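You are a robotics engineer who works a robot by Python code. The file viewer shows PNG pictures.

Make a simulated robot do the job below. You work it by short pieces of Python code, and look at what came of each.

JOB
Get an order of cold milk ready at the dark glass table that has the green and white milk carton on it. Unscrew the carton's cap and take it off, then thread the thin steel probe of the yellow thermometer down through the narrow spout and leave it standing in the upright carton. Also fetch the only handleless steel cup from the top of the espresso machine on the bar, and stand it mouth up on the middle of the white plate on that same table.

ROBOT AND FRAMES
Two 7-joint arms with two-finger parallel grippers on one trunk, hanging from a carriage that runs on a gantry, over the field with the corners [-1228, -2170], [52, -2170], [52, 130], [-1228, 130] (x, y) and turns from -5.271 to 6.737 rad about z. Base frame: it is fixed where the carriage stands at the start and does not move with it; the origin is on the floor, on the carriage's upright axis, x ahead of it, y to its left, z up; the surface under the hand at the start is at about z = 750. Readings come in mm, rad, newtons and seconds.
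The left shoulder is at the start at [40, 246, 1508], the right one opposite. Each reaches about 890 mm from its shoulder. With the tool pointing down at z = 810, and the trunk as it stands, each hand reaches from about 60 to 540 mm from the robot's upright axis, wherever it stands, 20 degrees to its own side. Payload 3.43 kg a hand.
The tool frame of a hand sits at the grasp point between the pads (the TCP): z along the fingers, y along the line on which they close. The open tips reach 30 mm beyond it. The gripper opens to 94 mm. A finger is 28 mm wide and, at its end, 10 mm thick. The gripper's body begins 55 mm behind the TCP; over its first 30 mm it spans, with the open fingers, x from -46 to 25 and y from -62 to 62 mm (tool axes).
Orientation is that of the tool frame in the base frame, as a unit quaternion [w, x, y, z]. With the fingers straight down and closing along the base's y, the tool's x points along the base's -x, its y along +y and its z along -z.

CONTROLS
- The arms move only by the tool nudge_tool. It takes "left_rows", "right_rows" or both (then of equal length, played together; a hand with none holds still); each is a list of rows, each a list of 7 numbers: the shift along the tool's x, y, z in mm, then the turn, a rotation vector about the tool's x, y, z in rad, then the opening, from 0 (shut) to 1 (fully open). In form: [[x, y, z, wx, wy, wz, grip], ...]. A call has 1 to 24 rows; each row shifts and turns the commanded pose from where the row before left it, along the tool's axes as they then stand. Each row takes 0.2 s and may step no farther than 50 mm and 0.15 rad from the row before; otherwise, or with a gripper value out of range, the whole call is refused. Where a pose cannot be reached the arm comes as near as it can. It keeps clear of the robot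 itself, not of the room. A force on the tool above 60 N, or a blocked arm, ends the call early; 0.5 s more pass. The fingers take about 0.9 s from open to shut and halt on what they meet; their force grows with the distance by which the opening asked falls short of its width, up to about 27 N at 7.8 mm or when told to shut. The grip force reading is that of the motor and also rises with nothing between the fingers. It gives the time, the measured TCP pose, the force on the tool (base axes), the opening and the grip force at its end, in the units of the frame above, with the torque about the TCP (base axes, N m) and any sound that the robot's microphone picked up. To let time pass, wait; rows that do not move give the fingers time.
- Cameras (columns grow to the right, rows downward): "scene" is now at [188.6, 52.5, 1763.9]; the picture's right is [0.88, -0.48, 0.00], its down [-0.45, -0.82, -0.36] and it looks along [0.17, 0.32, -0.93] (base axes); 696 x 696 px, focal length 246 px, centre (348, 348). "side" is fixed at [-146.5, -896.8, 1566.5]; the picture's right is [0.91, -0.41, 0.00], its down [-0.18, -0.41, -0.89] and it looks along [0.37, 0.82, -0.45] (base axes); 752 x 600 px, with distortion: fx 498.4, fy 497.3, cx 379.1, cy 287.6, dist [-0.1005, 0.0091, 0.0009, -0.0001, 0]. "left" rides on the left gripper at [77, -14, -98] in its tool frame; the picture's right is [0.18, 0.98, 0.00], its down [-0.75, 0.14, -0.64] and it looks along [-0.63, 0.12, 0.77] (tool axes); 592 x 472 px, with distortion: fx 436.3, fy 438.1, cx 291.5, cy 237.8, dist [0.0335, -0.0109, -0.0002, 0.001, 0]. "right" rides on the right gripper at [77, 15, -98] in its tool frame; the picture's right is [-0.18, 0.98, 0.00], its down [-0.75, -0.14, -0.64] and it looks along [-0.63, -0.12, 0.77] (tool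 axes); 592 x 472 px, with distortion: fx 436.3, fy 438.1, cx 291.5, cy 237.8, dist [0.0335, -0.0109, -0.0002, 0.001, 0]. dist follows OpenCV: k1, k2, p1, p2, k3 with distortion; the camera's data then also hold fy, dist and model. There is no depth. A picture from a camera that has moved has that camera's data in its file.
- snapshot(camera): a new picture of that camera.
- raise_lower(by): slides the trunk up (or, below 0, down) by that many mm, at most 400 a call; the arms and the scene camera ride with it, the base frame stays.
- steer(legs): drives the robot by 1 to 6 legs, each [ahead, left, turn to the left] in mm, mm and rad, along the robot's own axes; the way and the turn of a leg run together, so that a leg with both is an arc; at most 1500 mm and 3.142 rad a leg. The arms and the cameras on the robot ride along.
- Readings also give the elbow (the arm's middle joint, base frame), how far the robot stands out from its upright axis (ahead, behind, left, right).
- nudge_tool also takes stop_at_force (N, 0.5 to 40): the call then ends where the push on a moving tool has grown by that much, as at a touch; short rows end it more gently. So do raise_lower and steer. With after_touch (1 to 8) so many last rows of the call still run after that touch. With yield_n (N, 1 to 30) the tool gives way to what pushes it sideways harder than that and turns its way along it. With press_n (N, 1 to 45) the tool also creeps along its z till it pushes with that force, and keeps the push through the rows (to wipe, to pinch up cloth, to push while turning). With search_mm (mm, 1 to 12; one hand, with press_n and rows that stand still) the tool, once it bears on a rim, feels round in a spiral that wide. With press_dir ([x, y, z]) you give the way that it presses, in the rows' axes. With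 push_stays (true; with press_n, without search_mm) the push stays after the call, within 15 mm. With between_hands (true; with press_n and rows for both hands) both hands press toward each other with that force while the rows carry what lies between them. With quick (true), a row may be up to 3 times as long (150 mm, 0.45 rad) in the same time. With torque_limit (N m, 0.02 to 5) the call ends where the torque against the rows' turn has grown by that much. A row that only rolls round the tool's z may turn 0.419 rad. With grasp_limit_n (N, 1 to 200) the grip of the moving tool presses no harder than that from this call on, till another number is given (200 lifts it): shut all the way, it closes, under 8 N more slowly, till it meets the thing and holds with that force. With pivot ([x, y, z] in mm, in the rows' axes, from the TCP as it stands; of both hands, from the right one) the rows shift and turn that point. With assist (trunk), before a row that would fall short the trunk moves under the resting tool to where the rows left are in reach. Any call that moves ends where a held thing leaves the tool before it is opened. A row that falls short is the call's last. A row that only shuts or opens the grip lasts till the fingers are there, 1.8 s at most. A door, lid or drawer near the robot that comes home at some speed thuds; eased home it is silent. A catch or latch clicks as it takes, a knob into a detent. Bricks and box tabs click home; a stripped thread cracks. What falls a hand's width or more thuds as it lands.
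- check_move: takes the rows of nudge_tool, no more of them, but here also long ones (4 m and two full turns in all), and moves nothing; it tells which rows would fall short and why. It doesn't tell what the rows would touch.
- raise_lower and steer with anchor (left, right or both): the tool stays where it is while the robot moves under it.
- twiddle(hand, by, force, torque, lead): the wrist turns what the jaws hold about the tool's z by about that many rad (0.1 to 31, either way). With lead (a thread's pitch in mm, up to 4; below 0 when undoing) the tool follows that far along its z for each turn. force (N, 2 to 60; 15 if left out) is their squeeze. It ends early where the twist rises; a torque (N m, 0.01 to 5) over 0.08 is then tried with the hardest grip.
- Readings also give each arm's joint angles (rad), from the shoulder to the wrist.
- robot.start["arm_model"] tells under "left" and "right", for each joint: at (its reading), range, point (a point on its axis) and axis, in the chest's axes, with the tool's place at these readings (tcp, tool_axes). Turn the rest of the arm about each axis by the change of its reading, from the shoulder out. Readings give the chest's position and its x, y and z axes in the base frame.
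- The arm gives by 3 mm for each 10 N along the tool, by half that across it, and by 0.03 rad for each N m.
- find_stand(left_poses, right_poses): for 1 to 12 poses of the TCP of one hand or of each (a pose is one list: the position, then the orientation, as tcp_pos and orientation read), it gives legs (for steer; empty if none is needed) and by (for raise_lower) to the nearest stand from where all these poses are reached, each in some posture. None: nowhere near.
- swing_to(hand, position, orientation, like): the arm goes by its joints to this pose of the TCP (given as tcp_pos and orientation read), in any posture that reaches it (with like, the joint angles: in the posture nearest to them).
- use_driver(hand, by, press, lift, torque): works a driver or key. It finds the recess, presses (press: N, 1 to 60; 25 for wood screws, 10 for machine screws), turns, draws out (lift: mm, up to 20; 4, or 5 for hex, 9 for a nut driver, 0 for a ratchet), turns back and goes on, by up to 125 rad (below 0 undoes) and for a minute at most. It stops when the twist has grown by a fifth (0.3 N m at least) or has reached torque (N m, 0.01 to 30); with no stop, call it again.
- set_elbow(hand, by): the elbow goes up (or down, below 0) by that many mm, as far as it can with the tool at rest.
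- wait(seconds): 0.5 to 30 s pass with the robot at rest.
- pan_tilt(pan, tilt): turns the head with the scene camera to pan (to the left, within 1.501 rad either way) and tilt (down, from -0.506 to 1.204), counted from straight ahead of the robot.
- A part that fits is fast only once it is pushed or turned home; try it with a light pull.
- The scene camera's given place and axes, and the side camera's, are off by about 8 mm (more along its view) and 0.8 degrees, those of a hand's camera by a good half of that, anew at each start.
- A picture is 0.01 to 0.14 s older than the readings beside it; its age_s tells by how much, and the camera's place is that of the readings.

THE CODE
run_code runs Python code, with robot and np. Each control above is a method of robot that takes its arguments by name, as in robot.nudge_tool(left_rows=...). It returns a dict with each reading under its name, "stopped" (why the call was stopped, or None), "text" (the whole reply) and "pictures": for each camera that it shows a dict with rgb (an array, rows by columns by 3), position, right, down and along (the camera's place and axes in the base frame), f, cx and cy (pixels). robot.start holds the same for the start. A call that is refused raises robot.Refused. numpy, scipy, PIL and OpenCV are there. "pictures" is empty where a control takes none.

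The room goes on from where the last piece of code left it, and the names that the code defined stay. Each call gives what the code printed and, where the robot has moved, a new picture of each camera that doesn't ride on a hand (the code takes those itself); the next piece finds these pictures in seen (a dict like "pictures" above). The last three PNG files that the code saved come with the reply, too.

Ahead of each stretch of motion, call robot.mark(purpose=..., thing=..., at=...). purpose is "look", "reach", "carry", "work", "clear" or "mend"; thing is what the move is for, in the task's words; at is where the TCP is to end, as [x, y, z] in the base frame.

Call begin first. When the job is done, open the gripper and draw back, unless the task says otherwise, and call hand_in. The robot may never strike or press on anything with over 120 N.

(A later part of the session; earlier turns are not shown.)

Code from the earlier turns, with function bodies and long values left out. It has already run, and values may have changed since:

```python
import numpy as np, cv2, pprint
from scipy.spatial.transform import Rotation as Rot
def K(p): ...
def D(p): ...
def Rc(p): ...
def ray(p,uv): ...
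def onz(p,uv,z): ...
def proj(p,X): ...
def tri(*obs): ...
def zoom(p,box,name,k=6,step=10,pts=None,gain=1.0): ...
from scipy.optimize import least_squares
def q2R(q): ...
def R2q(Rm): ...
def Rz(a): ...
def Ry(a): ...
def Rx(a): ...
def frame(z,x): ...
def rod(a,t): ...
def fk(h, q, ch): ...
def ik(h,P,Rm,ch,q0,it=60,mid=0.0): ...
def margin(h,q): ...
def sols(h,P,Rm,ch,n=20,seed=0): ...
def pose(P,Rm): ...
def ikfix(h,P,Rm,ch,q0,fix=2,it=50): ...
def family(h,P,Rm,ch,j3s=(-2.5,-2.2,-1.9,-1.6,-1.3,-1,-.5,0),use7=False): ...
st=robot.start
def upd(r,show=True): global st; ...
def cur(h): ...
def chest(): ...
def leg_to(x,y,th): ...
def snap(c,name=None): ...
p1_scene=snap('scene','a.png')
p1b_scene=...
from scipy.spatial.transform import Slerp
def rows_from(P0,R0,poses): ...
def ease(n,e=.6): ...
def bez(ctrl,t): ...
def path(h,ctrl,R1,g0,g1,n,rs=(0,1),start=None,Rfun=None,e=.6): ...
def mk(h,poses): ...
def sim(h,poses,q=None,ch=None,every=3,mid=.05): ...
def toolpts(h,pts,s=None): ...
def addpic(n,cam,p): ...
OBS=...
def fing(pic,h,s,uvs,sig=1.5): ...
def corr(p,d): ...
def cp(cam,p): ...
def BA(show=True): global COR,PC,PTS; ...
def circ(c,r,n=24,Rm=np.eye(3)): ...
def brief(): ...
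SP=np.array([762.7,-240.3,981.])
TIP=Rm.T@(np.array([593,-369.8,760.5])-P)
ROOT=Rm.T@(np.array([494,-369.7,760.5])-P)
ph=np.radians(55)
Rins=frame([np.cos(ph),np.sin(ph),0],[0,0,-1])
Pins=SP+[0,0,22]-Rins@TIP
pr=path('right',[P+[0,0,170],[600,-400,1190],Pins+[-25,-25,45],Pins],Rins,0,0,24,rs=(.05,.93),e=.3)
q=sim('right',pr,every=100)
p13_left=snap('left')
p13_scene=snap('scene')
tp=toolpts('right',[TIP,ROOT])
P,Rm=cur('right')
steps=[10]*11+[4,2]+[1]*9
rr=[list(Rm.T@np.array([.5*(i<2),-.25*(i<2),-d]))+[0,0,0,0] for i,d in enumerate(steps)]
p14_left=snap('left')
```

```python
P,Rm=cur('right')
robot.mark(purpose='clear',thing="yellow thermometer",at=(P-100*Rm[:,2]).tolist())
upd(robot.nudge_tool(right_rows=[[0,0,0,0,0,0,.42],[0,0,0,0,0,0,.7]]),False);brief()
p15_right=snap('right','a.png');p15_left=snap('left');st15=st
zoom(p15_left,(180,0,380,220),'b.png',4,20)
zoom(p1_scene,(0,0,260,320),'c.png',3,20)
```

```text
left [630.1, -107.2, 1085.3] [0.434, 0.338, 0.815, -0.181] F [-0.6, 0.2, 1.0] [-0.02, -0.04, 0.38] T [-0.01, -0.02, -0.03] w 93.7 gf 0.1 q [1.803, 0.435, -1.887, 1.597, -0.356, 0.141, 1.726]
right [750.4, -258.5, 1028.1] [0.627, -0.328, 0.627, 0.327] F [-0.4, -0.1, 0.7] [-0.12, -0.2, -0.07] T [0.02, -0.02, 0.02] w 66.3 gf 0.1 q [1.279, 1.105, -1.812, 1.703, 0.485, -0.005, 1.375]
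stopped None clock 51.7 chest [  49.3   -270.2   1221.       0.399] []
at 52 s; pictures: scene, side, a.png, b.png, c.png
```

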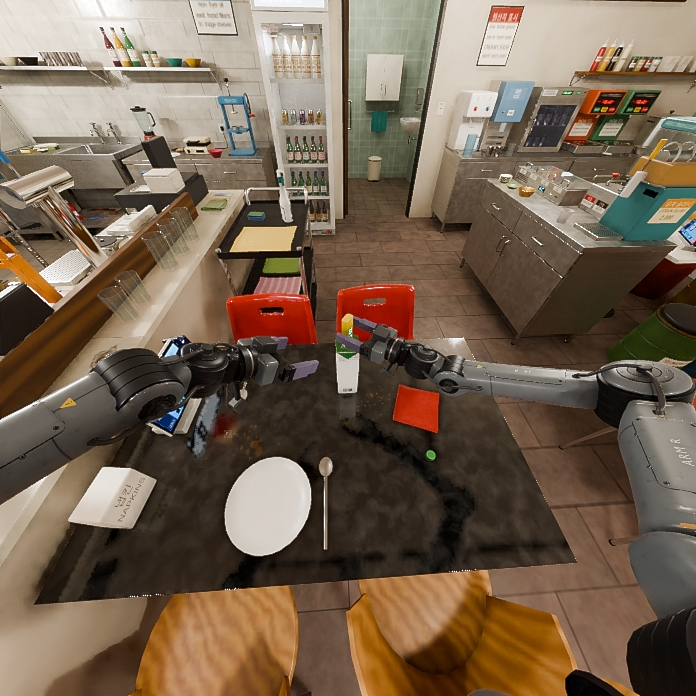

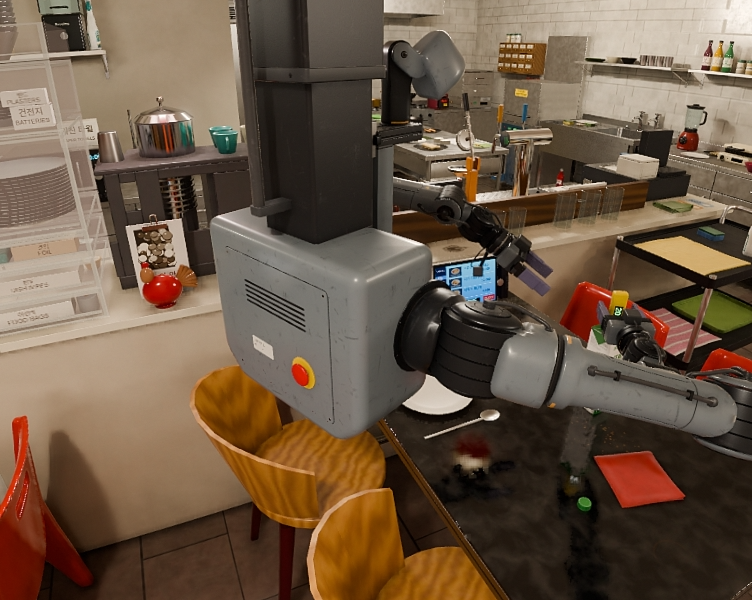

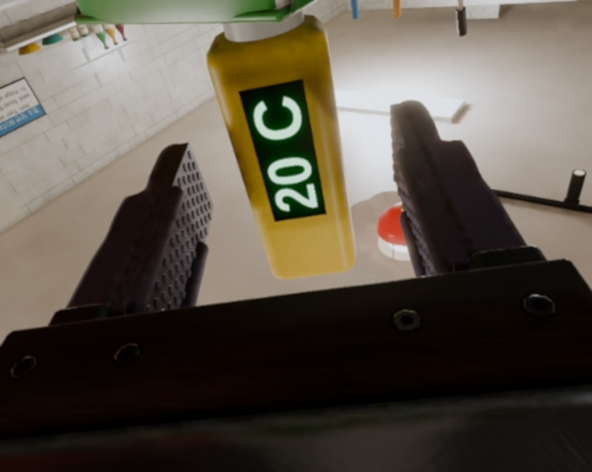

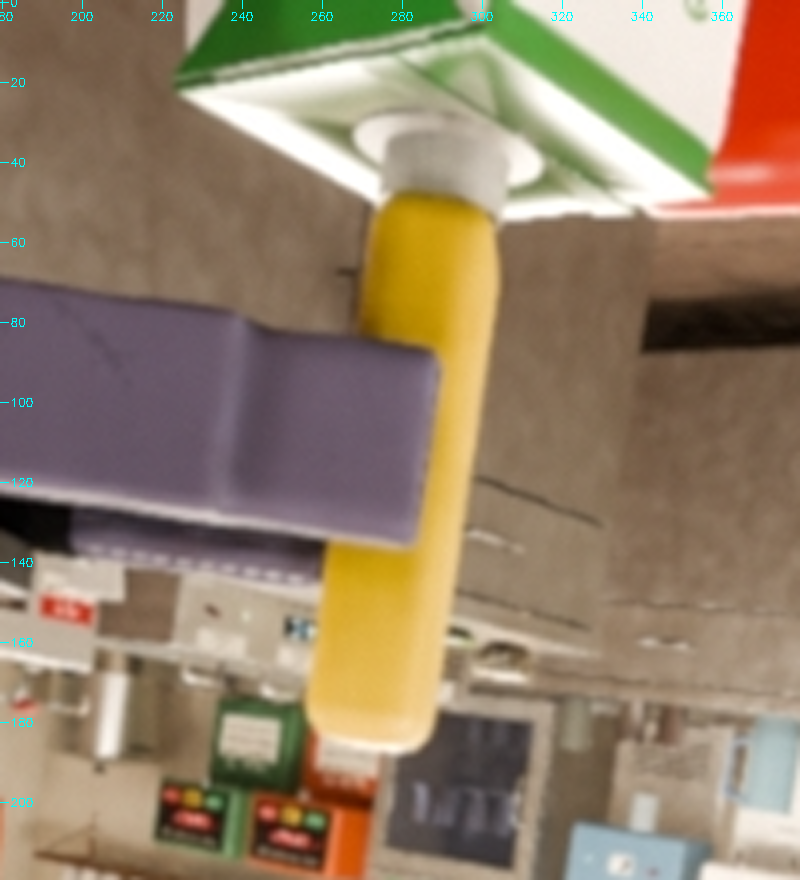

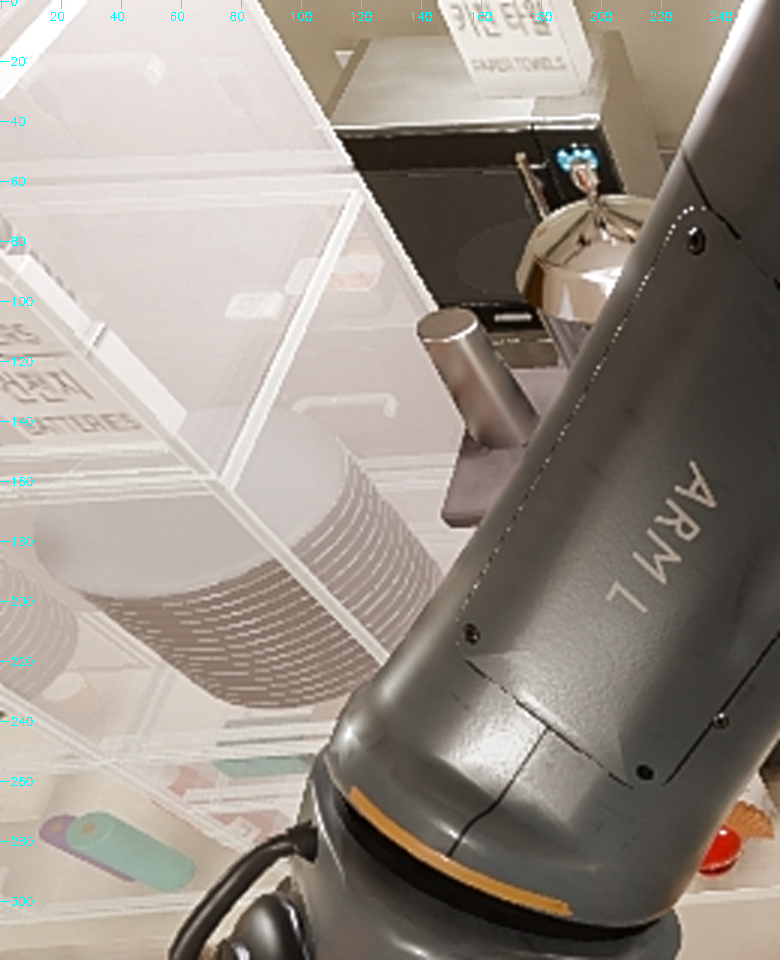

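```python
OBS['cuptop']={'S':(106.3,131.5),'C1':(148.5,108.2)}
OBS['mcorner']={'S':(94,171),'C0':(27,304),'C1':(146.7,172)}
OBS['knob']={'S':(159,98.5),'C0':(36.5,154),'C1':(194,59)}
BA(False)
for n in ['cuptop','mcorner','knob']: print(n,PTS[n].round(1),{k:round(float(np.linalg.norm(proj(PC[k],PTS[n])[0]-uv)),1) for k,uv in OBS[n].items()})
print('cup bottom',tri((PC['S'],(111.7,158.5)),(PC['C0'],(39,255))))
print('box front',tri((PC['S'],(61.5,132)),(PC['C1'],(73,161))))
print('box back',tri((PC['S'],(80,113)),(PC['C1'],(119,62))))
def ony(p,uv,y):
    o,d=ray(p,uv);return o+d*(y-o[1])/d[1]
cy_=PTS['cuptop'][1]
print('cup sil',[ony(PC['S'],uv,cy_).round(1) for uv in [(97.3,132.5),(115.5,131),(99.7,160),(123.8,158)]])
print('pot sil',[ony(PC['S'],uv,PTS['knob'][1]).round(1) for uv in [(133,121),(138,153),(127,109)]])
print('sign top',[ony(PC['S'],(152,214),y).round(1) for y in (600,650)])
print('box bottom/top',ony(PC['S'],(106,313),530),ony(PC['S'],(42,22),530))
print(tri((PC['S'],(127.3,109.5)),(PC['C1'],(173.3,52)),(PC['C0'],(3,148))))
zoom(p1b_scene,(0,0,300,300),'a.png',3,20)
zoom(p1_scene,(250,30,480,300),'b.png',3,20)
zoom(seen['side'],(60,60,280,220),'c.png',4,20)
```

```text
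cuptop [-269.6  792.6 1355.8] {'S': 0.1, 'C1': 0.0}
mcorner [-313.5  660.3 1267.4] {'S': 0.0, 'C0': 0.2, 'C1': 0.3}
knob [-102.3  827.6 1436. ] {'S': 0.2, 'C0': 0.2, 'C1': 0.4}
cup bottom (array([-269.828,  790.242, 1274.521]), [0.7, 0.7])
box front (array([-349.727,  498.139, 1400.434]), [2.6, 2.6])
box back (array([-345.666,  930.497, 1402.252]), [1.3, 1.3])
cup sil [array([-295.2,  792.6, 1355.3]), array([-243.5,  792.6, 1354.5]), array([-304.4,  792.6, 1273.1]), array([-234.6,  792.6, 1271.1])]
pot sil [array([-189.4,  827.6, 1375.3]), array([-191.5,  827.6, 1275.7]), array([-200.7,  827.6, 1412.6])]
sign top [array([-179.4,  600. , 1137. ]), array([-180.3,  650. , 1122.6])]
box bottom/top [-357.423  530.     884.773] [-347.999  530.    1653.904]
(array([-204.19 ,  986.465, 1396.406]), [0.3, 1.8, 1.6])
at 52 s; pictures: a.png, b.png, c.png
```

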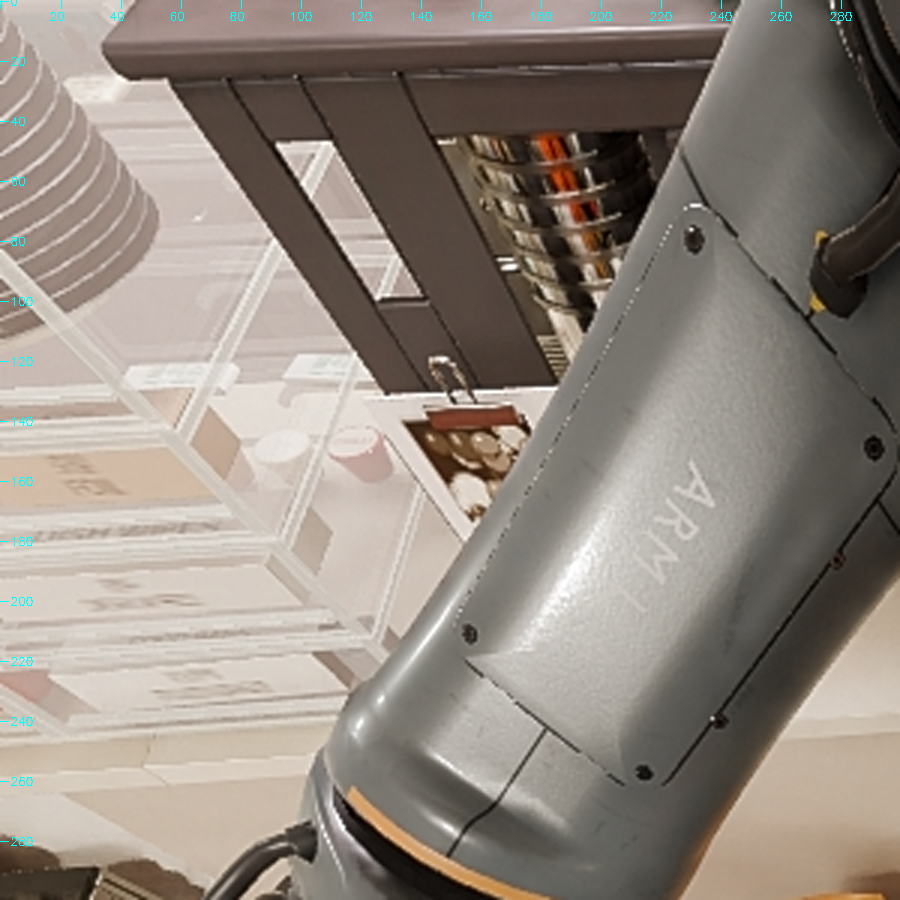

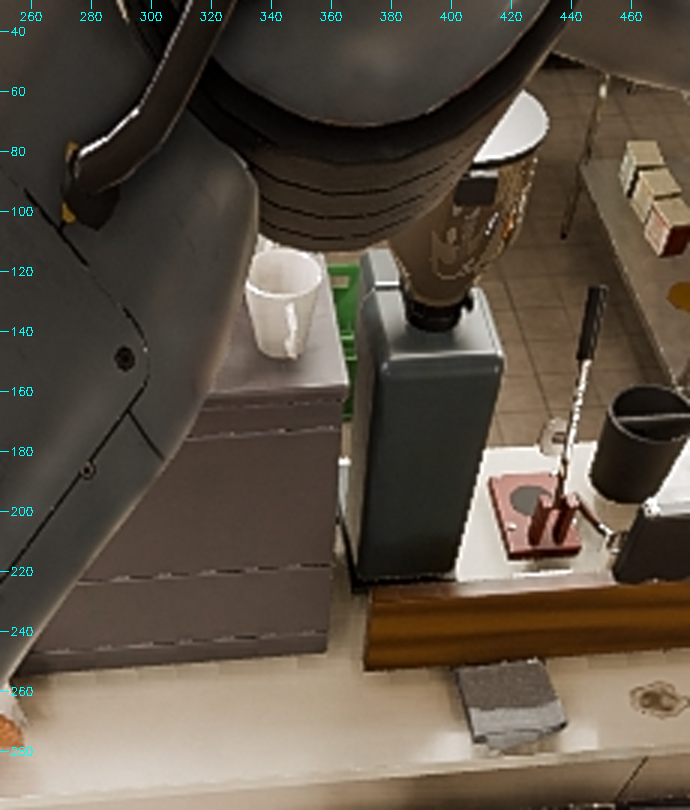

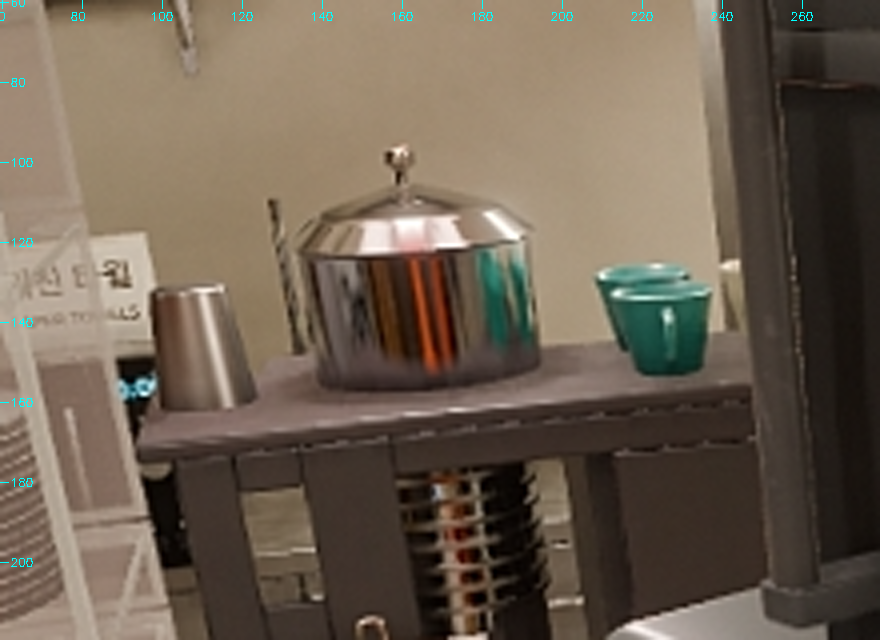

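```python
def plate_fit(p,seed,z):
    im=p['rgb'].astype(float);g=im.min(2);m=(g>140).astype(np.uint8)
    n,lab=cv2.connectedComponents(m);mm=(lab==lab[seed[1],seed[0]]).astype(np.uint8)
    c=max(cv2.findContours(mm,cv2.RETR_EXTERNAL,cv2.CHAIN_APPROX_NONE)[0],key=len)[:,0]
    X=np.array([onz(p,uv,z)[:2] for uv in c.astype(float)])
    s=least_squares(lambda v:np.linalg.norm(X-v[:2],axis=1)-v[2],[*X.mean(0),100],loss='cauchy',f_scale=2);return s.x.round(1),round(float(np.std(s.fun)),1)
for z in (760,768,775): print(z,[plate_fit(PC[k],s,z) for k,s in [('S',(433,387)),('C0',(407,431)),('C1',(396,404)),('C2',(268,506))]])
CUP=np.array([-269.7,792,1273.])
def sideR(az,pitch,camup=True):
    az,pitch=np.radians([az,pitch]);return frame([np.cos(az)*np.cos(pitch),np.sin(az)*np.cos(pitch),-np.sin(pitch)],[0,0,1 if camup else -1])
def downR(az): return frame([0,0,-1],[np.cos(np.radians(az)),np.sin(np.radians(az)),0])
Rg=sideR(107,12);Pg=CUP+[0,0,56]-8*Rg[:,2]
for ch in [(48,-185,1221,1.0),(48,-205,1221,.85),(30,-190,1280,.9)]:
    print('CH',ch)
    for n,h,P,Rm in [('grasp','left',Pg,Rg),('pre','left',Pg-300*Rg[:,2],Rg),('handL','left',[405,-20,936],sideR(-30,-12,False)),('handR pre','right',[412,-25,1060],downR(-30)),('place','right',[412,-25,845],downR(-30))]:
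        print(' ',n)
        for m,q,pts in family(h,P,Rm,ch,j3s=(-2.3,-2,-1.6,-1.1)): print('     ',q.round(2),round(m,2),pts[3].round(),pts[4].round())
```

```text
760 [(array([418.2, -11.4, 107.2]), 1.1), (array([414.5, -21.3, 107.6]), 1.1), (array([414.8, -17.4, 107.3]), 1.1), (array([413.3, -19.7, 107.7]), 0.7)]
768 [(array([412.6, -20.3, 106.1]), 1.1), (array([412.7, -20.8, 106.7]), 1.1), (array([413.1, -18.5, 106.5]), 1.1), (array([411.8, -21.8, 106.6]), 0.7)]
775 [(array([407.7, -28. , 105.2]), 1.0), (array([411.1, -20.3, 106. ]), 1.1), (array([411.7, -19.4, 105.7]), 1.1), (array([410.5, -23.6, 105.5]), 0.7)]
CH (48, -185, 1221, 1.0)
  grasp
      [ 2.32  1.02 -2.3   0.9  -0.6  -0.45 -1.1 ] 0.27 [-286.  264. 1339.] [-223.  535. 1400.]
      [ 2.19  1.08 -2.    0.9  -0.6  -0.55 -1.28] 0.57 [-293.  269. 1316.] [-232.  535. 1396.]
      [ 1.97  1.13 -1.6   0.9  -0.58 -0.65 -1.5 ] 0.87 [-297.  275. 1288.] [-241.  536. 1386.]
      [ 1.67  1.13 -1.1   0.92 -0.5  -0.77 -1.77] 0.89 [-294.  282. 1252.] [-247.  537. 1371.]
  pre
      [ 2.    1.36 -1.6   1.99  1.49 -2.03  2.9 ] -0.03 [-360.  236. 1263.] [-117.  350. 1359.]
      [ 1.57  1.34 -1.1   2.01  1.34 -1.98  2.94] 0.02 [-354.  243. 1235.] [-118.  346. 1357.]
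  handL
      [ 1.18  0.11 -2.3   1.62  0.94  0.11  1.16] 0.27 [  17.  247. 1074.] [174. 104. 884.]
      [ 0.99  0.24 -2.    1.67  0.62  0.24  0.98] 0.57 [ -35.  241. 1026.] [170.  98. 891.]
      [ 0.71  0.32 -1.6   1.7   0.21  0.32  0.74] 0.72 [-85. 203. 968.] [170.  97. 899.]
      [ 0.35  0.24 -1.1   1.69 -0.33  0.3   0.43] 0.64 [-112.  118.  910.] [172. 103. 902.]
  handR pre
      [ 2.55  0.77 -2.3   2.44 -1.09  0.45  1.48] 0.07 [ 549. -267. 1425.] [ 392.  -52. 1320.]
      [ 2.31  0.88 -2.    2.43 -1.33  0.41  1.46] 0.08 [ 581. -259. 1372.] [ 393.  -50. 1322.]
  place
      [ 1.81  0.74 -2.3   2.26 -1.01 -0.2   1.34] 0.25 [ 597. -179. 1264.] [ 422.  -14. 1112.]
      [ 1.58  0.85 -2.    2.24 -1.23 -0.25  1.3 ] 0.24 [ 608. -206. 1210.] [ 426.  -11. 1111.]
      [ 1.25  0.9  -1.6   2.22 -1.47 -0.32  1.26] -0.0 [ 604. -230. 1147.] [ 430.   -8. 1109.]
CH (48, -205, 1221, 0.85)
  grasp
      [ 2.49  1.24 -2.3   0.92 -0.59 -0.53 -1.32] 0.27 [-283.  267. 1312.] [-231.  534. 1394.]
      [ 2.31  1.29 -2.    0.92 -0.58 -0.6  -1.46] 0.57 [-285.  271. 1293.] [-237.  535. 1388.]
      [ 2.05  1.32 -1.6   0.92 -0.56 -0.67 -1.61] 0.89 [-285.  275. 1272.] [-242.  535. 1381.]
      [ 1.69  1.32 -1.1   0.94 -0.51 -0.74 -1.8 ] 0.9 [-281.  281. 1248.] [-245.  536. 1370.]
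  pre
      [ 2.76  1.54 -2.3   2.01  1.49 -2.02  2.81] -0.02 [-344.  234. 1244.] [-111.  351. 1360.]
      [ 2.46  1.55 -2.    2.01  1.48 -2.01  2.82] -0.01 [-343.  235. 1241.] [-111.  351. 1360.]
      [ 2.07  1.55 -1.6   2.01  1.46 -2.01  2.82] 0.0 [-342.  236. 1239.] [-111.  350. 1360.]
      [ 1.58  1.55 -1.1   2.02  1.45 -2.    2.83] 0.01 [-342.  237. 1236.] [-111.  350. 1360.]
  handL
      [ 1.19  0.28 -2.3   1.71  0.99  0.09  1.11] 0.27 [  35.  260. 1078.] [174. 106. 883.]
      [ 1.    0.41 -2.    1.75  0.7   0.21  0.97] 0.57 [ -17.  257. 1035.] [171. 100. 890.]
      [ 0.71  0.47 -1.6   1.78  0.32  0.29  0.77] 0.74 [-70. 226. 981.] [170.  98. 897.]
      [ 0.36  0.4  -1.1   1.78 -0.16  0.31  0.51] 0.73 [-108.  153.  924.] [171. 102. 901.]
  handR pre
      [ 2.5   0.5  -2.3   2.26 -0.92  0.49  1.43] 0.26 [ 499. -278. 1456.] [ 389.  -54. 1319.]
      [ 2.25  0.62 -2.    2.24 -1.23  0.42  1.37] 0.24 [ 545. -277. 1395.] [ 391.  -49. 1321.]
      [ 1.92  0.68 -1.6   2.21 -1.56  0.33  1.33] -0.1 [ 577. -261. 1316.] [ 395.  -43. 1324.]
  place
      [ 1.84  0.47 -2.3   2.09 -0.93 -0.07  1.31] 0.27 [ 562. -196. 1284.] [ 416.  -21. 1113.]
      [ 1.61  0.6  -2.    2.07 -1.19 -0.16  1.23] 0.27 [ 581. -227. 1220.] [ 421.  -17. 1112.]
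      [ 1.29  0.66 -1.6   2.03 -1.49 -0.29  1.16] -0.02 [ 579. -252. 1142.] [ 430.  -12. 1110.]
CH (30, -190, 1280, 0.9)
  grasp
      [ 2.37  1.26 -2.3   1.09 -0.53 -0.62 -1.2 ] 0.27 [-322.  270. 1355.] [-236.  538. 1400.]
      [ 2.18  1.31 -2.    1.09 -0.52 -0.67 -1.33] 0.57 [-326.  273. 1334.] [-241.  538. 1394.]
      [ 1.88  1.34 -1.6   1.09 -0.5  -0.72 -1.47] 0.96 [-327.  276. 1312.] [-246.  538. 1388.]
      [ 1.5   1.33 -1.1   1.1  -0.46 -0.78 -1.64] 1.0 [-324.  279. 1287.] [-249.  538. 1378.]
  pre
      [ 2.56  1.55 -2.3   2.15  1.43 -1.93  3.08] 0.04 [-382.  231. 1293.] [-126.  339. 1355.]
      [ 2.26  1.56 -2.    2.16  1.42 -1.93  3.08] 0.05 [-382.  231. 1291.] [-126.  339. 1355.]
      [ 1.87  1.56 -1.6   2.16  1.41 -1.93  3.08] 0.06 [-382.  231. 1289.] [-126.  339. 1355.]
      [ 1.37  1.56 -1.1   2.16  1.4  -1.93  3.08] 0.06 [-382.  232. 1288.] [-126.  338. 1355.]
  handL
      [ 1.05  0.12 -2.3   1.43  1.    0.18  1.18] 0.27 [  24.  228. 1093.] [172. 100. 886.]
      [ 0.89  0.24 -2.    1.48  0.71  0.32  0.99] 0.57 [ -24.  225. 1057.] [168.  93. 894.]
      [ 0.64  0.31 -1.6   1.53  0.3   0.43  0.73] 0.71 [ -74.  195. 1013.] [169.  92. 905.]
      [ 0.33  0.25 -1.1   1.53 -0.25  0.43  0.37] 0.65 [-106.  125.  967.] [172. 101. 911.]
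  handR pre
      [ 2.32  0.65 -2.3   2.31 -1.03  0.28  1.37] 0.2 [ 533. -254. 1457.] [ 398.  -41. 1325.]
      [ 2.08  0.77 -2.    2.29 -1.29  0.23  1.33] 0.18 [ 563. -260. 1397.] [ 400.  -38. 1326.]
  place
      [ 1.66  0.61 -2.3   2.03 -0.92 -0.21  1.18] 0.27 [ 566. -191. 1286.] [ 425.  -15. 1111.]
      [ 1.45  0.72 -2.    2.01 -1.14 -0.3   1.09] 0.33 [ 574. -226. 1233.] [ 431.  -13. 1110.]
      [ 1.14  0.78 -1.6   1.98 -1.38 -0.41  1.02] 0.09 [ 565. -258. 1169.] [ 439.  -10. 1107.]
at 52 s; pictures: none, as the robot has not moved
```

```python
PLATE=np.array([412.6,-20.3,755.])
CH2=(48,-200,1221,.88)
def to_now(P,Rm,chn):
    c=chest();d=Rz(c[3]-chn[3]);return np.array(c[:3])+d@(np.array(P)-np.array(chn[:3])),d@Rm
Rg=sideR(109,12);Pg=CUP+[0,0,56]-8*Rg[:,2]
PLa,RLa=to_now(Pg-300*Rg[:,2],sideR(103,12),CH2)
PRa,RRa=to_now([412.6,-20.3,1085],downR(-30),CH2)
print(PLa,PRa)
Pl,Rl=cur('left');Pr,Rr=cur('right')
sl=Slerp([0,1],Rot.from_matrix([Rl,RLa@Rz(-np.pi)]))
pl=path('left',[[590,220,1280],PLa],RLa,1,.93,24,Rfun=lambda u:sl(u).as_matrix()@Rz(np.pi*u),e=.25)
pr=path('right',[Pr-110*Rr[:,2],[570,-390,1080],PRa],RRa,.7,1,24,rs=(.17,1),e=.4)
rl,rr=mk('left',pl),mk('right',pr)
sim('left',pl);sim('right',pr)
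for Pp,Rp,g in pr[:12]: print(Pp.round(),'tips',(Pp+Rp@[0,47*g,30]).round(),(Pp+Rp@[0,-47*g,30]).round(),'cam',(Pp+Rp@[90,15,-98]).round())
print(robot.check_move(left_rows=rl,right_rows=rr)['text'])
```

```text
[ 181.462  458.372 1393.037] [ 455.675 -279.404 1085.   ]
left 24 max step 37.8 0.142
right 24 max step 16.6 0.113
0 [ 627.  -86. 1098.] [ 1.83  0.49 -1.87  1.65 -0.38  0.09  1.65] err 0.0 0.0 elb [ 220.  213. 1292.] w [ 507.   18. 1203.]
3 [ 611.  -15. 1140.] [ 1.9   0.65 -1.84  1.79 -0.48 -0.09  1.4 ] err 0.0 0.0 elb [ 173.  246. 1307.] w [ 466.   56. 1239.]
6 [ 582.   63. 1185.] [ 2.    0.82 -1.81  1.92 -0.62 -0.26  1.14] err 0.0 0.0 elb [ 119.  272. 1319.] w [ 418.   92. 1276.]
9 [ 537.  144. 1230.] [ 2.1   0.97 -1.77  2.02 -0.83 -0.42  0.88] err 0.0 0.0 elb [  66.  287. 1325.] w [ 366.  124. 1311.]
12 [ 476.  224. 1274.] [ 2.2   1.09 -1.72  2.09 -1.1  -0.54  0.63] err 0.0 0.0 elb [  19.  295. 1325.] w [ 314.  154. 1344.]
15 [ 402.  299. 1314.] [ 2.32  1.19 -1.7   2.11 -1.38 -0.62  0.37] err 0.0 0.0 elb [ -21.  297. 1323.] w [ 263.  185. 1373.]
18 [ 320.  368. 1349.] [ 2.9   1.21 -2.27  2.11 -1.46 -0.62  0.11] err 0.0 0.0 elb [ -81.  277. 1353.] w [ 213.  218. 1398.]
19 [ 291.  388. 1359.] [ 2.96  1.26 -2.31  2.07 -1.46 -0.67 -0.06] err 12.3 0.024 elb [ -92.  279. 1342.] w [ 202.  240. 1402.]
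20 [ 263.  408. 1369.] [ 2.96  1.34 -2.28  2.02 -1.46 -0.74 -0.28] err 25.0 0.059 elb [-101.  286. 1316.] w [ 189.  264. 1404.]
21 [ 235.  426. 1377.] [ 2.96  1.43 -2.22  1.99 -1.46 -0.82 -0.5 ] err 32.7 0.09 elb [-110.  290. 1288.] w [ 170.  285. 1405.]
22 [ 208.  443. 1386.] [ 2.96  1.51 -2.16  1.97 -1.46 -0.89 -0.7 ] err 37.0 0.114 elb [-117.  292. 1263.] w [ 150.  302. 1406.]
23 [ 181.  458. 1393.] [ 0.43  2.06  0.15  2.02 -1.46 -0.62 -0.39] err 2.1 0.006 elb [-162.  231. 1382.] w [ 133.  279. 1432.]
0 [ 745. -266. 1028.] [ 1.26  1.13 -1.78  1.73  0.47  0.    1.36] err 0.0 0.0 elb [ 444. -690. 1162.] w [ 637. -422. 1028.]
3 [ 723. -291. 1031.] [ 1.19  1.23 -1.72  1.82  0.47  0.02  1.32] err 0.0 0.0 elb [ 422. -715. 1163.] w [ 615. -447. 1031.]
6 [ 692. -317. 1037.] [ 1.23  1.38 -1.66  1.95  0.2   0.09  1.25] err 0.0 0.0 elb [ 390. -748. 1187.] w [ 599. -480. 1065.]
9 [ 652. -337. 1047.] [ 1.34  1.49 -1.55  2.05 -0.26  0.16  1.16] err 0.0 0.0 elb [ 364. -769. 1209.] w [ 585. -498. 1122.]
12 [ 607. -346. 1059.] [ 1.46  1.49 -1.42  2.14 -0.74  0.19  1.1 ] err 0.0 0.0 elb [ 366. -767. 1219.] w [ 565. -487. 1179.]
15 [ 559. -341. 1070.] [ 1.59  1.35 -1.34  2.21 -1.16  0.2   1.13] err 0.0 0.0 elb [ 403. -740. 1230.] w [ 538. -446. 1227.]
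18 [ 514. -323. 1079.] [ 1.79  1.13 -1.43  2.25 -1.43  0.26  1.21] err 0.0 0.0 elb [ 451. -686. 1264.] w [ 507. -385. 1258.]
21 [ 476. -297. 1084.] [ 2.08  0.87 -1.72  2.26 -1.43  0.38  1.31] err 0.0 0.0 elb [ 472. -618. 1336.] w [ 474. -319. 1272.]
23 [ 456. -279. 1085.] [ 2.18  0.7  -1.83  2.24 -1.4   0.46  1.35] err 0.0 0.0 elb [ 472. -570. 1375.] w [ 456. -279. 1275.]
[ 745. -266. 1028.] tips [ 735. -222. 1028.] [ 790. -260. 1028.] cam [ 677. -338.  938.]
[ 739. -274. 1029.] tips [ 728. -230. 1029.] [ 784. -268. 1029.] cam [ 671. -346.  939.]
[ 732. -282. 1029.] tips [ 721. -238. 1029.] [ 777. -277. 1029.] cam [ 663. -354.  939.]
[ 723. -291. 1031.] tips [ 712. -246. 1030.] [ 769. -286. 1031.] cam [ 655. -363.  941.]
[ 714. -300. 1032.] tips [ 702. -255. 1032.] [ 760. -295. 1032.] cam [ 646. -372.  942.]
[ 703. -308. 1034.] tips [ 689. -264. 1030.] [ 750. -302. 1034.] cam [ 639. -391.  951.]
[ 692. -317. 1037.] tips [ 675. -273. 1029.] [ 739. -309. 1036.] cam [ 631. -409.  961.]
[ 680. -324. 1040.] tips [ 660. -282. 1028.] [ 726. -314. 1038.] cam [ 624. -426.  973.]
[ 666. -331. 1043.] tips [ 644. -291. 1027.] [ 713. -319. 1040.] cam [ 616. -442.  987.]
[ 652. -337. 1047.] tips [ 627. -300. 1027.] [ 699. -323. 1042.] cam [ 608. -455. 1002.]
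[ 638. -341. 1051.] tips [ 610. -308. 1028.] [ 684. -325. 1045.] cam [ 600. -465. 1018.]
[ 622. -344. 1055.] tips [ 592. -315. 1029.] [ 669. -327. 1047.] cam [ 591. -473. 1034.]
left hand would fall short: row 20, 21, 22, 23, 24 (row 20: joint 1, 5 at its end (1 is at the shoulder); short by 25.0 mm and 0.087 rad; another posture of the arm reaches the last pose; with assist the robot looks for a place from which the rows are in reach)
at 52 s; pictures: scene, side
```

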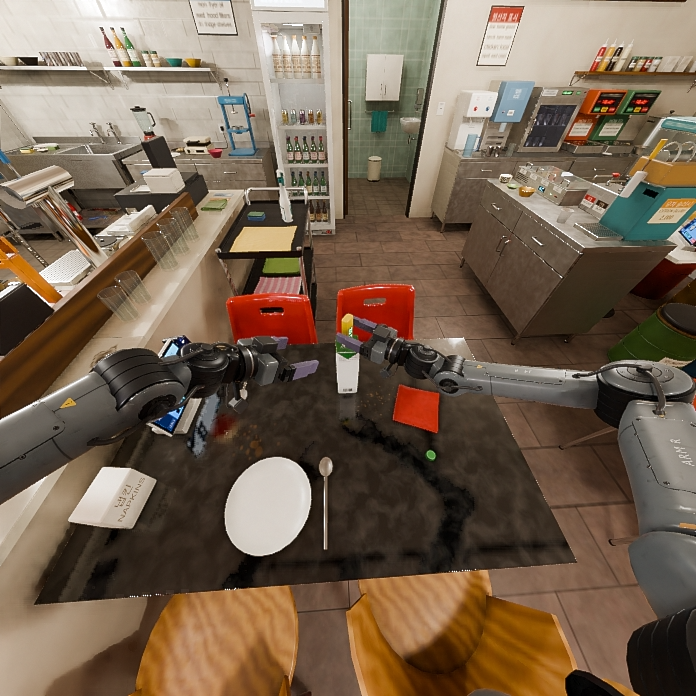

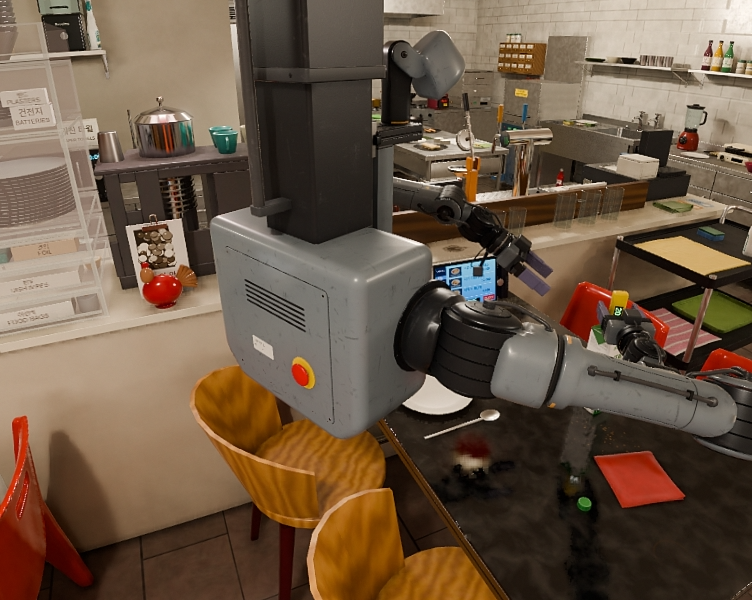

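```python
Rg=sideR(106,12);Pg=CUP+[0,0,56]-8*Rg[:,2]
Pst,Rst=np.array([-100,520,1385.]),sideR(62,12)
PLa,RLa=to_now(Pst,Rst,CH2)
sl=Slerp([0,1],Rot.from_matrix([Rl,RLa@Rz(-np.pi)]))
pl=path('left',[[560,200,1280],PLa],RLa,1,.93,24,Rfun=lambda u:sl(u).as_matrix()@Rz(np.pi*u),e=.3)
rl=mk('left',pl)
q=sim('left',pl)
print('approach')
Rpre=sideR(98,12);Ppre=Pg-115*Rg[:,2]
p2=path('left',[[-190,590,1375],Ppre],Rpre,1,1,8,start=(Pst,Rst))+path('left',[Pg],Rg,1,1,5,start=(Ppre,Rpre))
qq=q.copy()
for P,Rm,g in p2:
    qq,e,a,pts=ik('left',P,Rm,CH2,qq,14,.05);print(P.round(),qq.round(2),round(e,1),pts[3].round(),pts[4].round(),pts[5].round())
print('return')
RH=sideR(-30,-12,False);PH=np.array([PLATE[0],PLATE[1],955])-8*RH[:,2]
sl2=Slerp([0,1],Rot.from_matrix([Rst,RH@Rz(np.pi)]))
p3=path('left',[[200,400,1330],[380,120,1000],PH],RH,0,0,26,start=(Pst,Rst),Rfun=lambda u:sl2(u).as_matrix()@Rz(-np.pi*u),e=.2)
print(np.linalg.norm(np.array(rows_from(Pst,Rst,p3))[:,3:6],axis=1).sum())
sim('left',p3,q=q,ch=CH2,every=2)
print(robot.check_move(left_rows=rl,right_rows=rr)['text'])
```

```text
left 24 max step 34.9 0.14
0 [ 626.  -88. 1097.] [ 1.82  0.49 -1.87  1.64 -0.38  0.11  1.64] err 0.0 0.0 elb [ 221.  213. 1290.] w [ 508.   19. 1202.]
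3 [ 606.  -23. 1138.] [ 1.89  0.66 -1.84  1.77 -0.43  0.03  1.35] err 0.0 0.0 elb [ 171.  249. 1302.] w [ 470.   65. 1236.]
6 [ 576.   51. 1182.] [ 1.96  0.86 -1.81  1.89 -0.52 -0.06  1.01] err 0.0 0.0 elb [ 109.  279. 1308.] w [ 421.  115. 1273.]
9 [ 534.  130. 1228.] [ 2.04  1.06 -1.76  1.98 -0.63 -0.12  0.62] err 0.0 0.0 elb [  42.  298. 1303.] w [ 366.  163. 1309.]
12 [ 482.  208. 1272.] [ 2.11  1.25 -1.68  2.04 -0.77 -0.17  0.21] err 0.0 0.0 elb [ -21.  306. 1288.] w [ 305.  208. 1342.]
15 [ 420.  283. 1311.] [ 2.15  1.41 -1.57  2.06 -0.91 -0.2  -0.22] err 0.0 0.0 elb [ -74.  303. 1267.] w [ 243.  248. 1371.]
18 [ 354.  349. 1344.] [ 2.18  1.54 -1.45  2.04 -1.04 -0.23 -0.64] err 0.0 0.0 elb [-112.  295. 1247.] w [ 183.  284. 1395.]
21 [ 290.  406. 1371.] [ 2.17  1.63 -1.32  1.98 -1.14 -0.26 -1.03] err 0.0 0.0 elb [-139.  287. 1232.] w [ 129.  315. 1415.]
23 [ 251.  437. 1385.] [ 2.15  1.68 -1.24  1.94 -1.18 -0.28 -1.26] err 0.0 0.0 elb [-152.  281. 1226.] w [  98.  331. 1424.]
approach
[-113.  531. 1383.] [ 2.12  1.68 -1.22  1.92 -1.17 -0.31 -1.27] 0.0 [-386.  195. 1226.] [-244.  308. 1445.] [-193.  363. 1423.]
[-133.  548. 1381.] [ 2.09  1.68 -1.21  1.88 -1.16 -0.37 -1.29] 0.0 [-387.  194. 1226.] [-250.  319. 1443.] [-200.  374. 1420.]
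[-156.  569. 1377.] [ 2.05  1.68 -1.21  1.82 -1.14 -0.44 -1.31] 0.0 [-386.  195. 1228.] [-256.  334. 1439.] [-207.  391. 1416.]
[-179.  594. 1372.] [ 2.02  1.66 -1.21  1.75 -1.1  -0.52 -1.34] 0.0 [-383.  199. 1230.] [-260.  354. 1435.] [-211.  411. 1412.]
[-200.  620. 1367.] [ 1.98  1.64 -1.22  1.68 -1.05 -0.6  -1.37] 0.0 [-378.  205. 1233.] [-261.  376. 1429.] [-214.  434. 1407.]
[-217.  644. 1362.] [ 1.95  1.61 -1.23  1.6  -0.99 -0.68 -1.39] 0.0 [-371.  213. 1237.] [-261.  399. 1423.] [-214.  458. 1402.]
[-229.  663. 1358.] [ 1.92  1.58 -1.24  1.53 -0.93 -0.73 -1.42] 0.0 [-363.  221. 1240.] [-258.  419. 1417.] [-212.  478. 1397.]
[-237.  676. 1355.] [ 1.9   1.55 -1.25  1.48 -0.9  -0.77 -1.44] 0.0 [-357.  227. 1242.] [-256.  432. 1413.] [-211.  492. 1394.]
[-241.  692. 1351.] [ 1.88  1.53 -1.25  1.42 -0.84 -0.77 -1.48] 0.0 [-351.  233. 1244.] [-256.  446. 1407.] [-211.  508. 1391.]
[-248.  716. 1346.] [ 1.86  1.48 -1.26  1.31 -0.76 -0.76 -1.54] 0.0 [-339.  244. 1247.] [-255.  470. 1399.] [-213.  534. 1385.]
[-256.  744. 1340.] [ 1.84  1.42 -1.28  1.18 -0.67 -0.75 -1.61] 0.0 [-322.  257. 1251.] [-253.  496. 1389.] [-214.  563. 1379.]
[-263.  769. 1334.] [ 1.83  1.35 -1.29  1.04 -0.59 -0.72 -1.67] 0.0 [-304.  270. 1256.] [-250.  520. 1381.] [-215.  589. 1374.]
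[-268.  784. 1331.] [ 1.82  1.3  -1.3   0.94 -0.54 -0.7  -1.71] 0.0 [-289.  278. 1259.] [-248.  534. 1376.] [-216.  606. 1370.]
return
3.546892430575252
0 [ -72.  508. 1379.] [ 2.12  1.67 -1.24  2.   -1.13 -0.27 -1.12] err 0.0 0.0 elb [-385.  197. 1227.] w [-168.  348. 1417.]
2 [ -14.  480. 1361.] [ 2.06  1.67 -1.27  2.12 -1.02 -0.27 -0.82] err 0.0 0.0 elb [-383.  199. 1228.] w [-127.  331. 1394.]
4 [  45.  445. 1335.] [ 1.99  1.66 -1.32  2.24 -0.86 -0.3  -0.54] err 0.0 0.0 elb [-380.  202. 1228.] w [ -86.  310. 1362.]
6 [ 103.  404. 1300.] [ 1.9   1.63 -1.39  2.36 -0.66 -0.38 -0.3 ] err 0.0 0.0 elb [-373.  211. 1230.] w [ -45.  286. 1322.]
8 [ 158.  359. 1260.] [ 1.77  1.57 -1.48  2.44 -0.4  -0.48 -0.15] err 0.0 0.0 elb [-357.  228. 1230.] w [  -4.  260. 1274.]
10 [ 209.  309. 1214.] [ 1.6   1.45 -1.58  2.48 -0.07 -0.56 -0.13] err 0.0 0.0 elb [-326.  255. 1223.] w [  35.  233. 1221.]
12 [ 256.  258. 1166.] [ 1.4   1.27 -1.66  2.46  0.27 -0.56 -0.18] err 0.0 0.0 elb [-277.  287. 1196.] w [  73.  206. 1166.]
14 [ 296.  206. 1118.] [ 1.21  1.07 -1.69  2.39  0.48 -0.47 -0.17] err 0.0 0.0 elb [-223.  303. 1150.] w [ 108.  179. 1111.]
16 [ 330.  156. 1073.] [ 1.06  0.9  -1.69  2.28  0.55 -0.34 -0.05] err 0.0 0.0 elb [-178.  301. 1103.] w [ 141.  153. 1059.]
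18 [ 358.  109. 1033.] [ 0.95  0.76 -1.68  2.16  0.54 -0.2   0.12] err 0.0 0.0 elb [-143.  287. 1062.] w [ 170.  130. 1012.]
20 [ 379.   66. 1000.] [ 0.86  0.65 -1.67  2.04  0.49 -0.05  0.32] err 0.0 0.0 elb [-116.  270. 1031.] w [196. 111. 973.]
22 [394.  28. 975.] [ 0.8   0.56 -1.64  1.93  0.42  0.09  0.52] err 0.0 0.0 elb [ -95.  252. 1008.] w [218.  94. 942.]
24 [403.  -3. 959.] [ 0.76  0.48 -1.61  1.84  0.34  0.21  0.7 ] err 0.0 0.0 elb [-79. 236. 992.] w [237.  82. 921.]
25 [406. -16. 953.] [ 0.74  0.45 -1.6   1.8   0.3   0.26  0.78] err 0.0 0.0 elb [-73. 230. 986.] w [245.  77. 914.]
every row is in reach
at 52 s; pictures: scene, side
```

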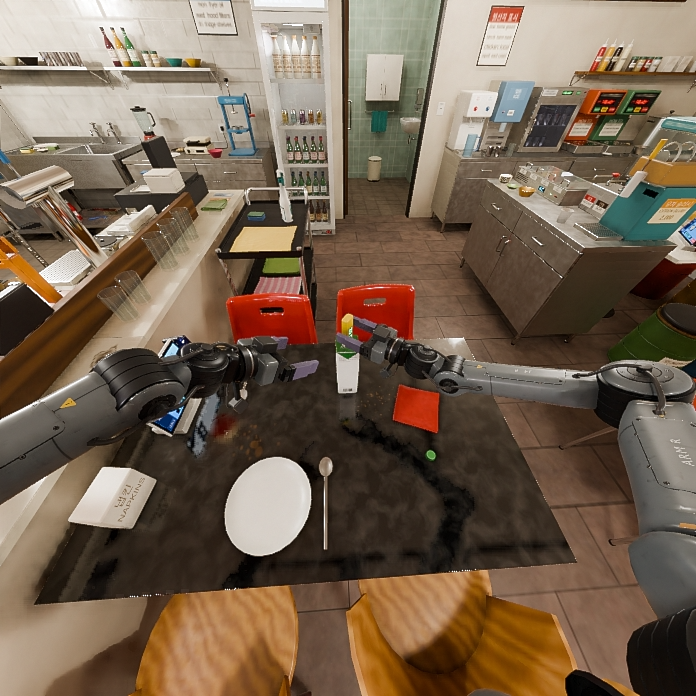

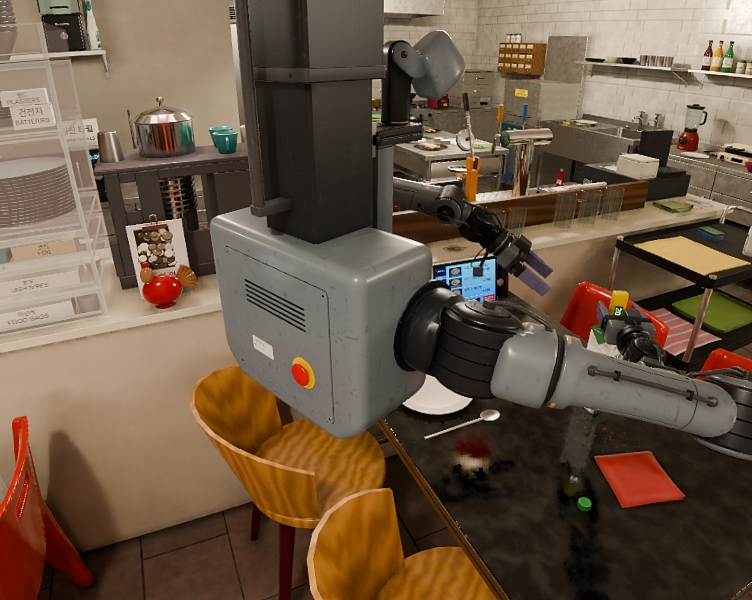

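```python
A=rows_from(Pl,Rl,pl[3::4])
B=rows_from(Pst,Rst,[p2[3],p2[7],p2[-1],(Pg+[0,0,20],Rg,1),(Ppre+[0,0,10],Rpre,1),(Pst,Rst,1)]+p3[1::3])
print(len(A+B),robot.check_move(left_rows=[r[:6]+[1] for r in A+B])['text'])
A=rows_from(Pr,Rr,pr[3::4])+[[0,0,70,0,0,0,1],[0,0,175,0,0,0,1]]
print(robot.check_move(right_rows=A)['text'])
```

```text
21 every row is in reach
every row is in reach
at 52 s; pictures: scene, side
```

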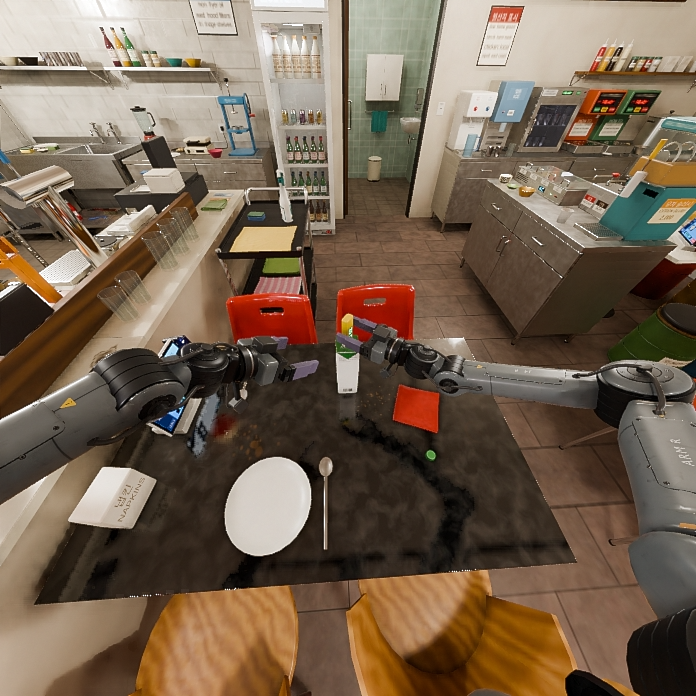

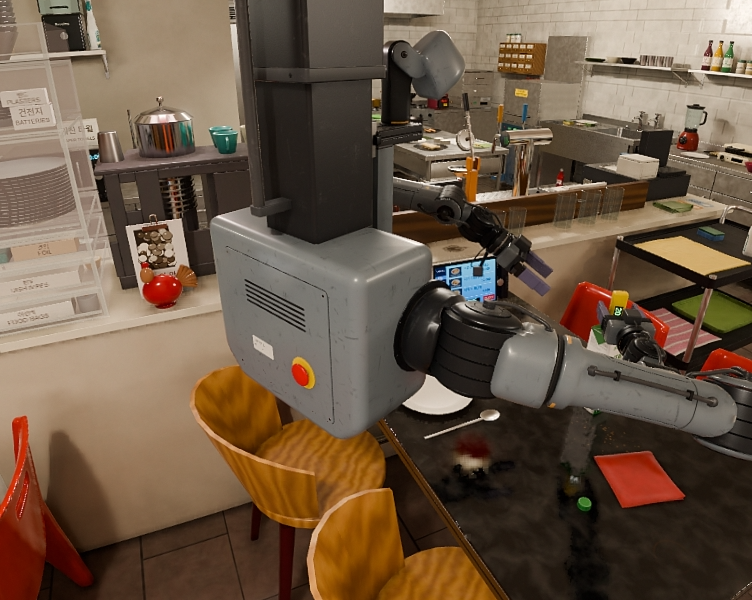

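```python
robot.mark(purpose='reach',thing="handleless steel cup",at=Pg.tolist())
upd(robot.nudge_tool(left_rows=rl,right_rows=rr))
p16_left=snap('left','a.png');p16_right=snap('right','b.png');st16=st
```

```text
clock: 57.0
left_tcp_pos: [250.7, 436.0, 1382.9]
left_orientation: [-0.185, 0.742, 0.231, 0.602]
left_wrist_force: [-0.1, 0.0, -0.7]
left_torque: [0.01, -0.04, -0.01]
left_grip_width: 87.6
left_grip_force: 0.0
left_joint angles: [2.578, 1.679, -1.634, 1.944, -1.222, -0.302, -1.274]
left_elbow: [-142.1, 282.8, 1216.3]
right_tcp_pos: [455.4, -278.7, 1084.7]
right_orientation: [-0.001, 0.875, -0.484, 0.002]
right_wrist_force: [0.5, -0.3, -0.1]
right_torque: [-0.03, 0.01, -0.01]
right_grip_width: 93.1
right_grip_force: 0.0
right_joint angles: [2.276, 0.674, -1.943, 2.248, -1.299, 0.473, 1.374]
right_elbow: [460.2, -571.4, 1398.7]
left joints allow a turn about the tool's z of: [1.745, -4.189]
right joints allow a turn about the tool's z of: [1.571, -4.363]
trunk travel left (down, up): [-375.0, 406.0]
robot x, y, heading: [46.1, -269.6, 0.398]
stands out: [502.0, 94.0, 648.0, 510.0]
chest position: [49.9, -270.2, 1222.6]
chest axes: [[0.9213, 0.3888, 0.0], [-0.3888, 0.9213, 0.0], [0.0, 0.0, 1.0]]
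head pan, tilt: [-0.452, 0.848]
at 57 s; pictures: scene, side, a.png, b.png
```

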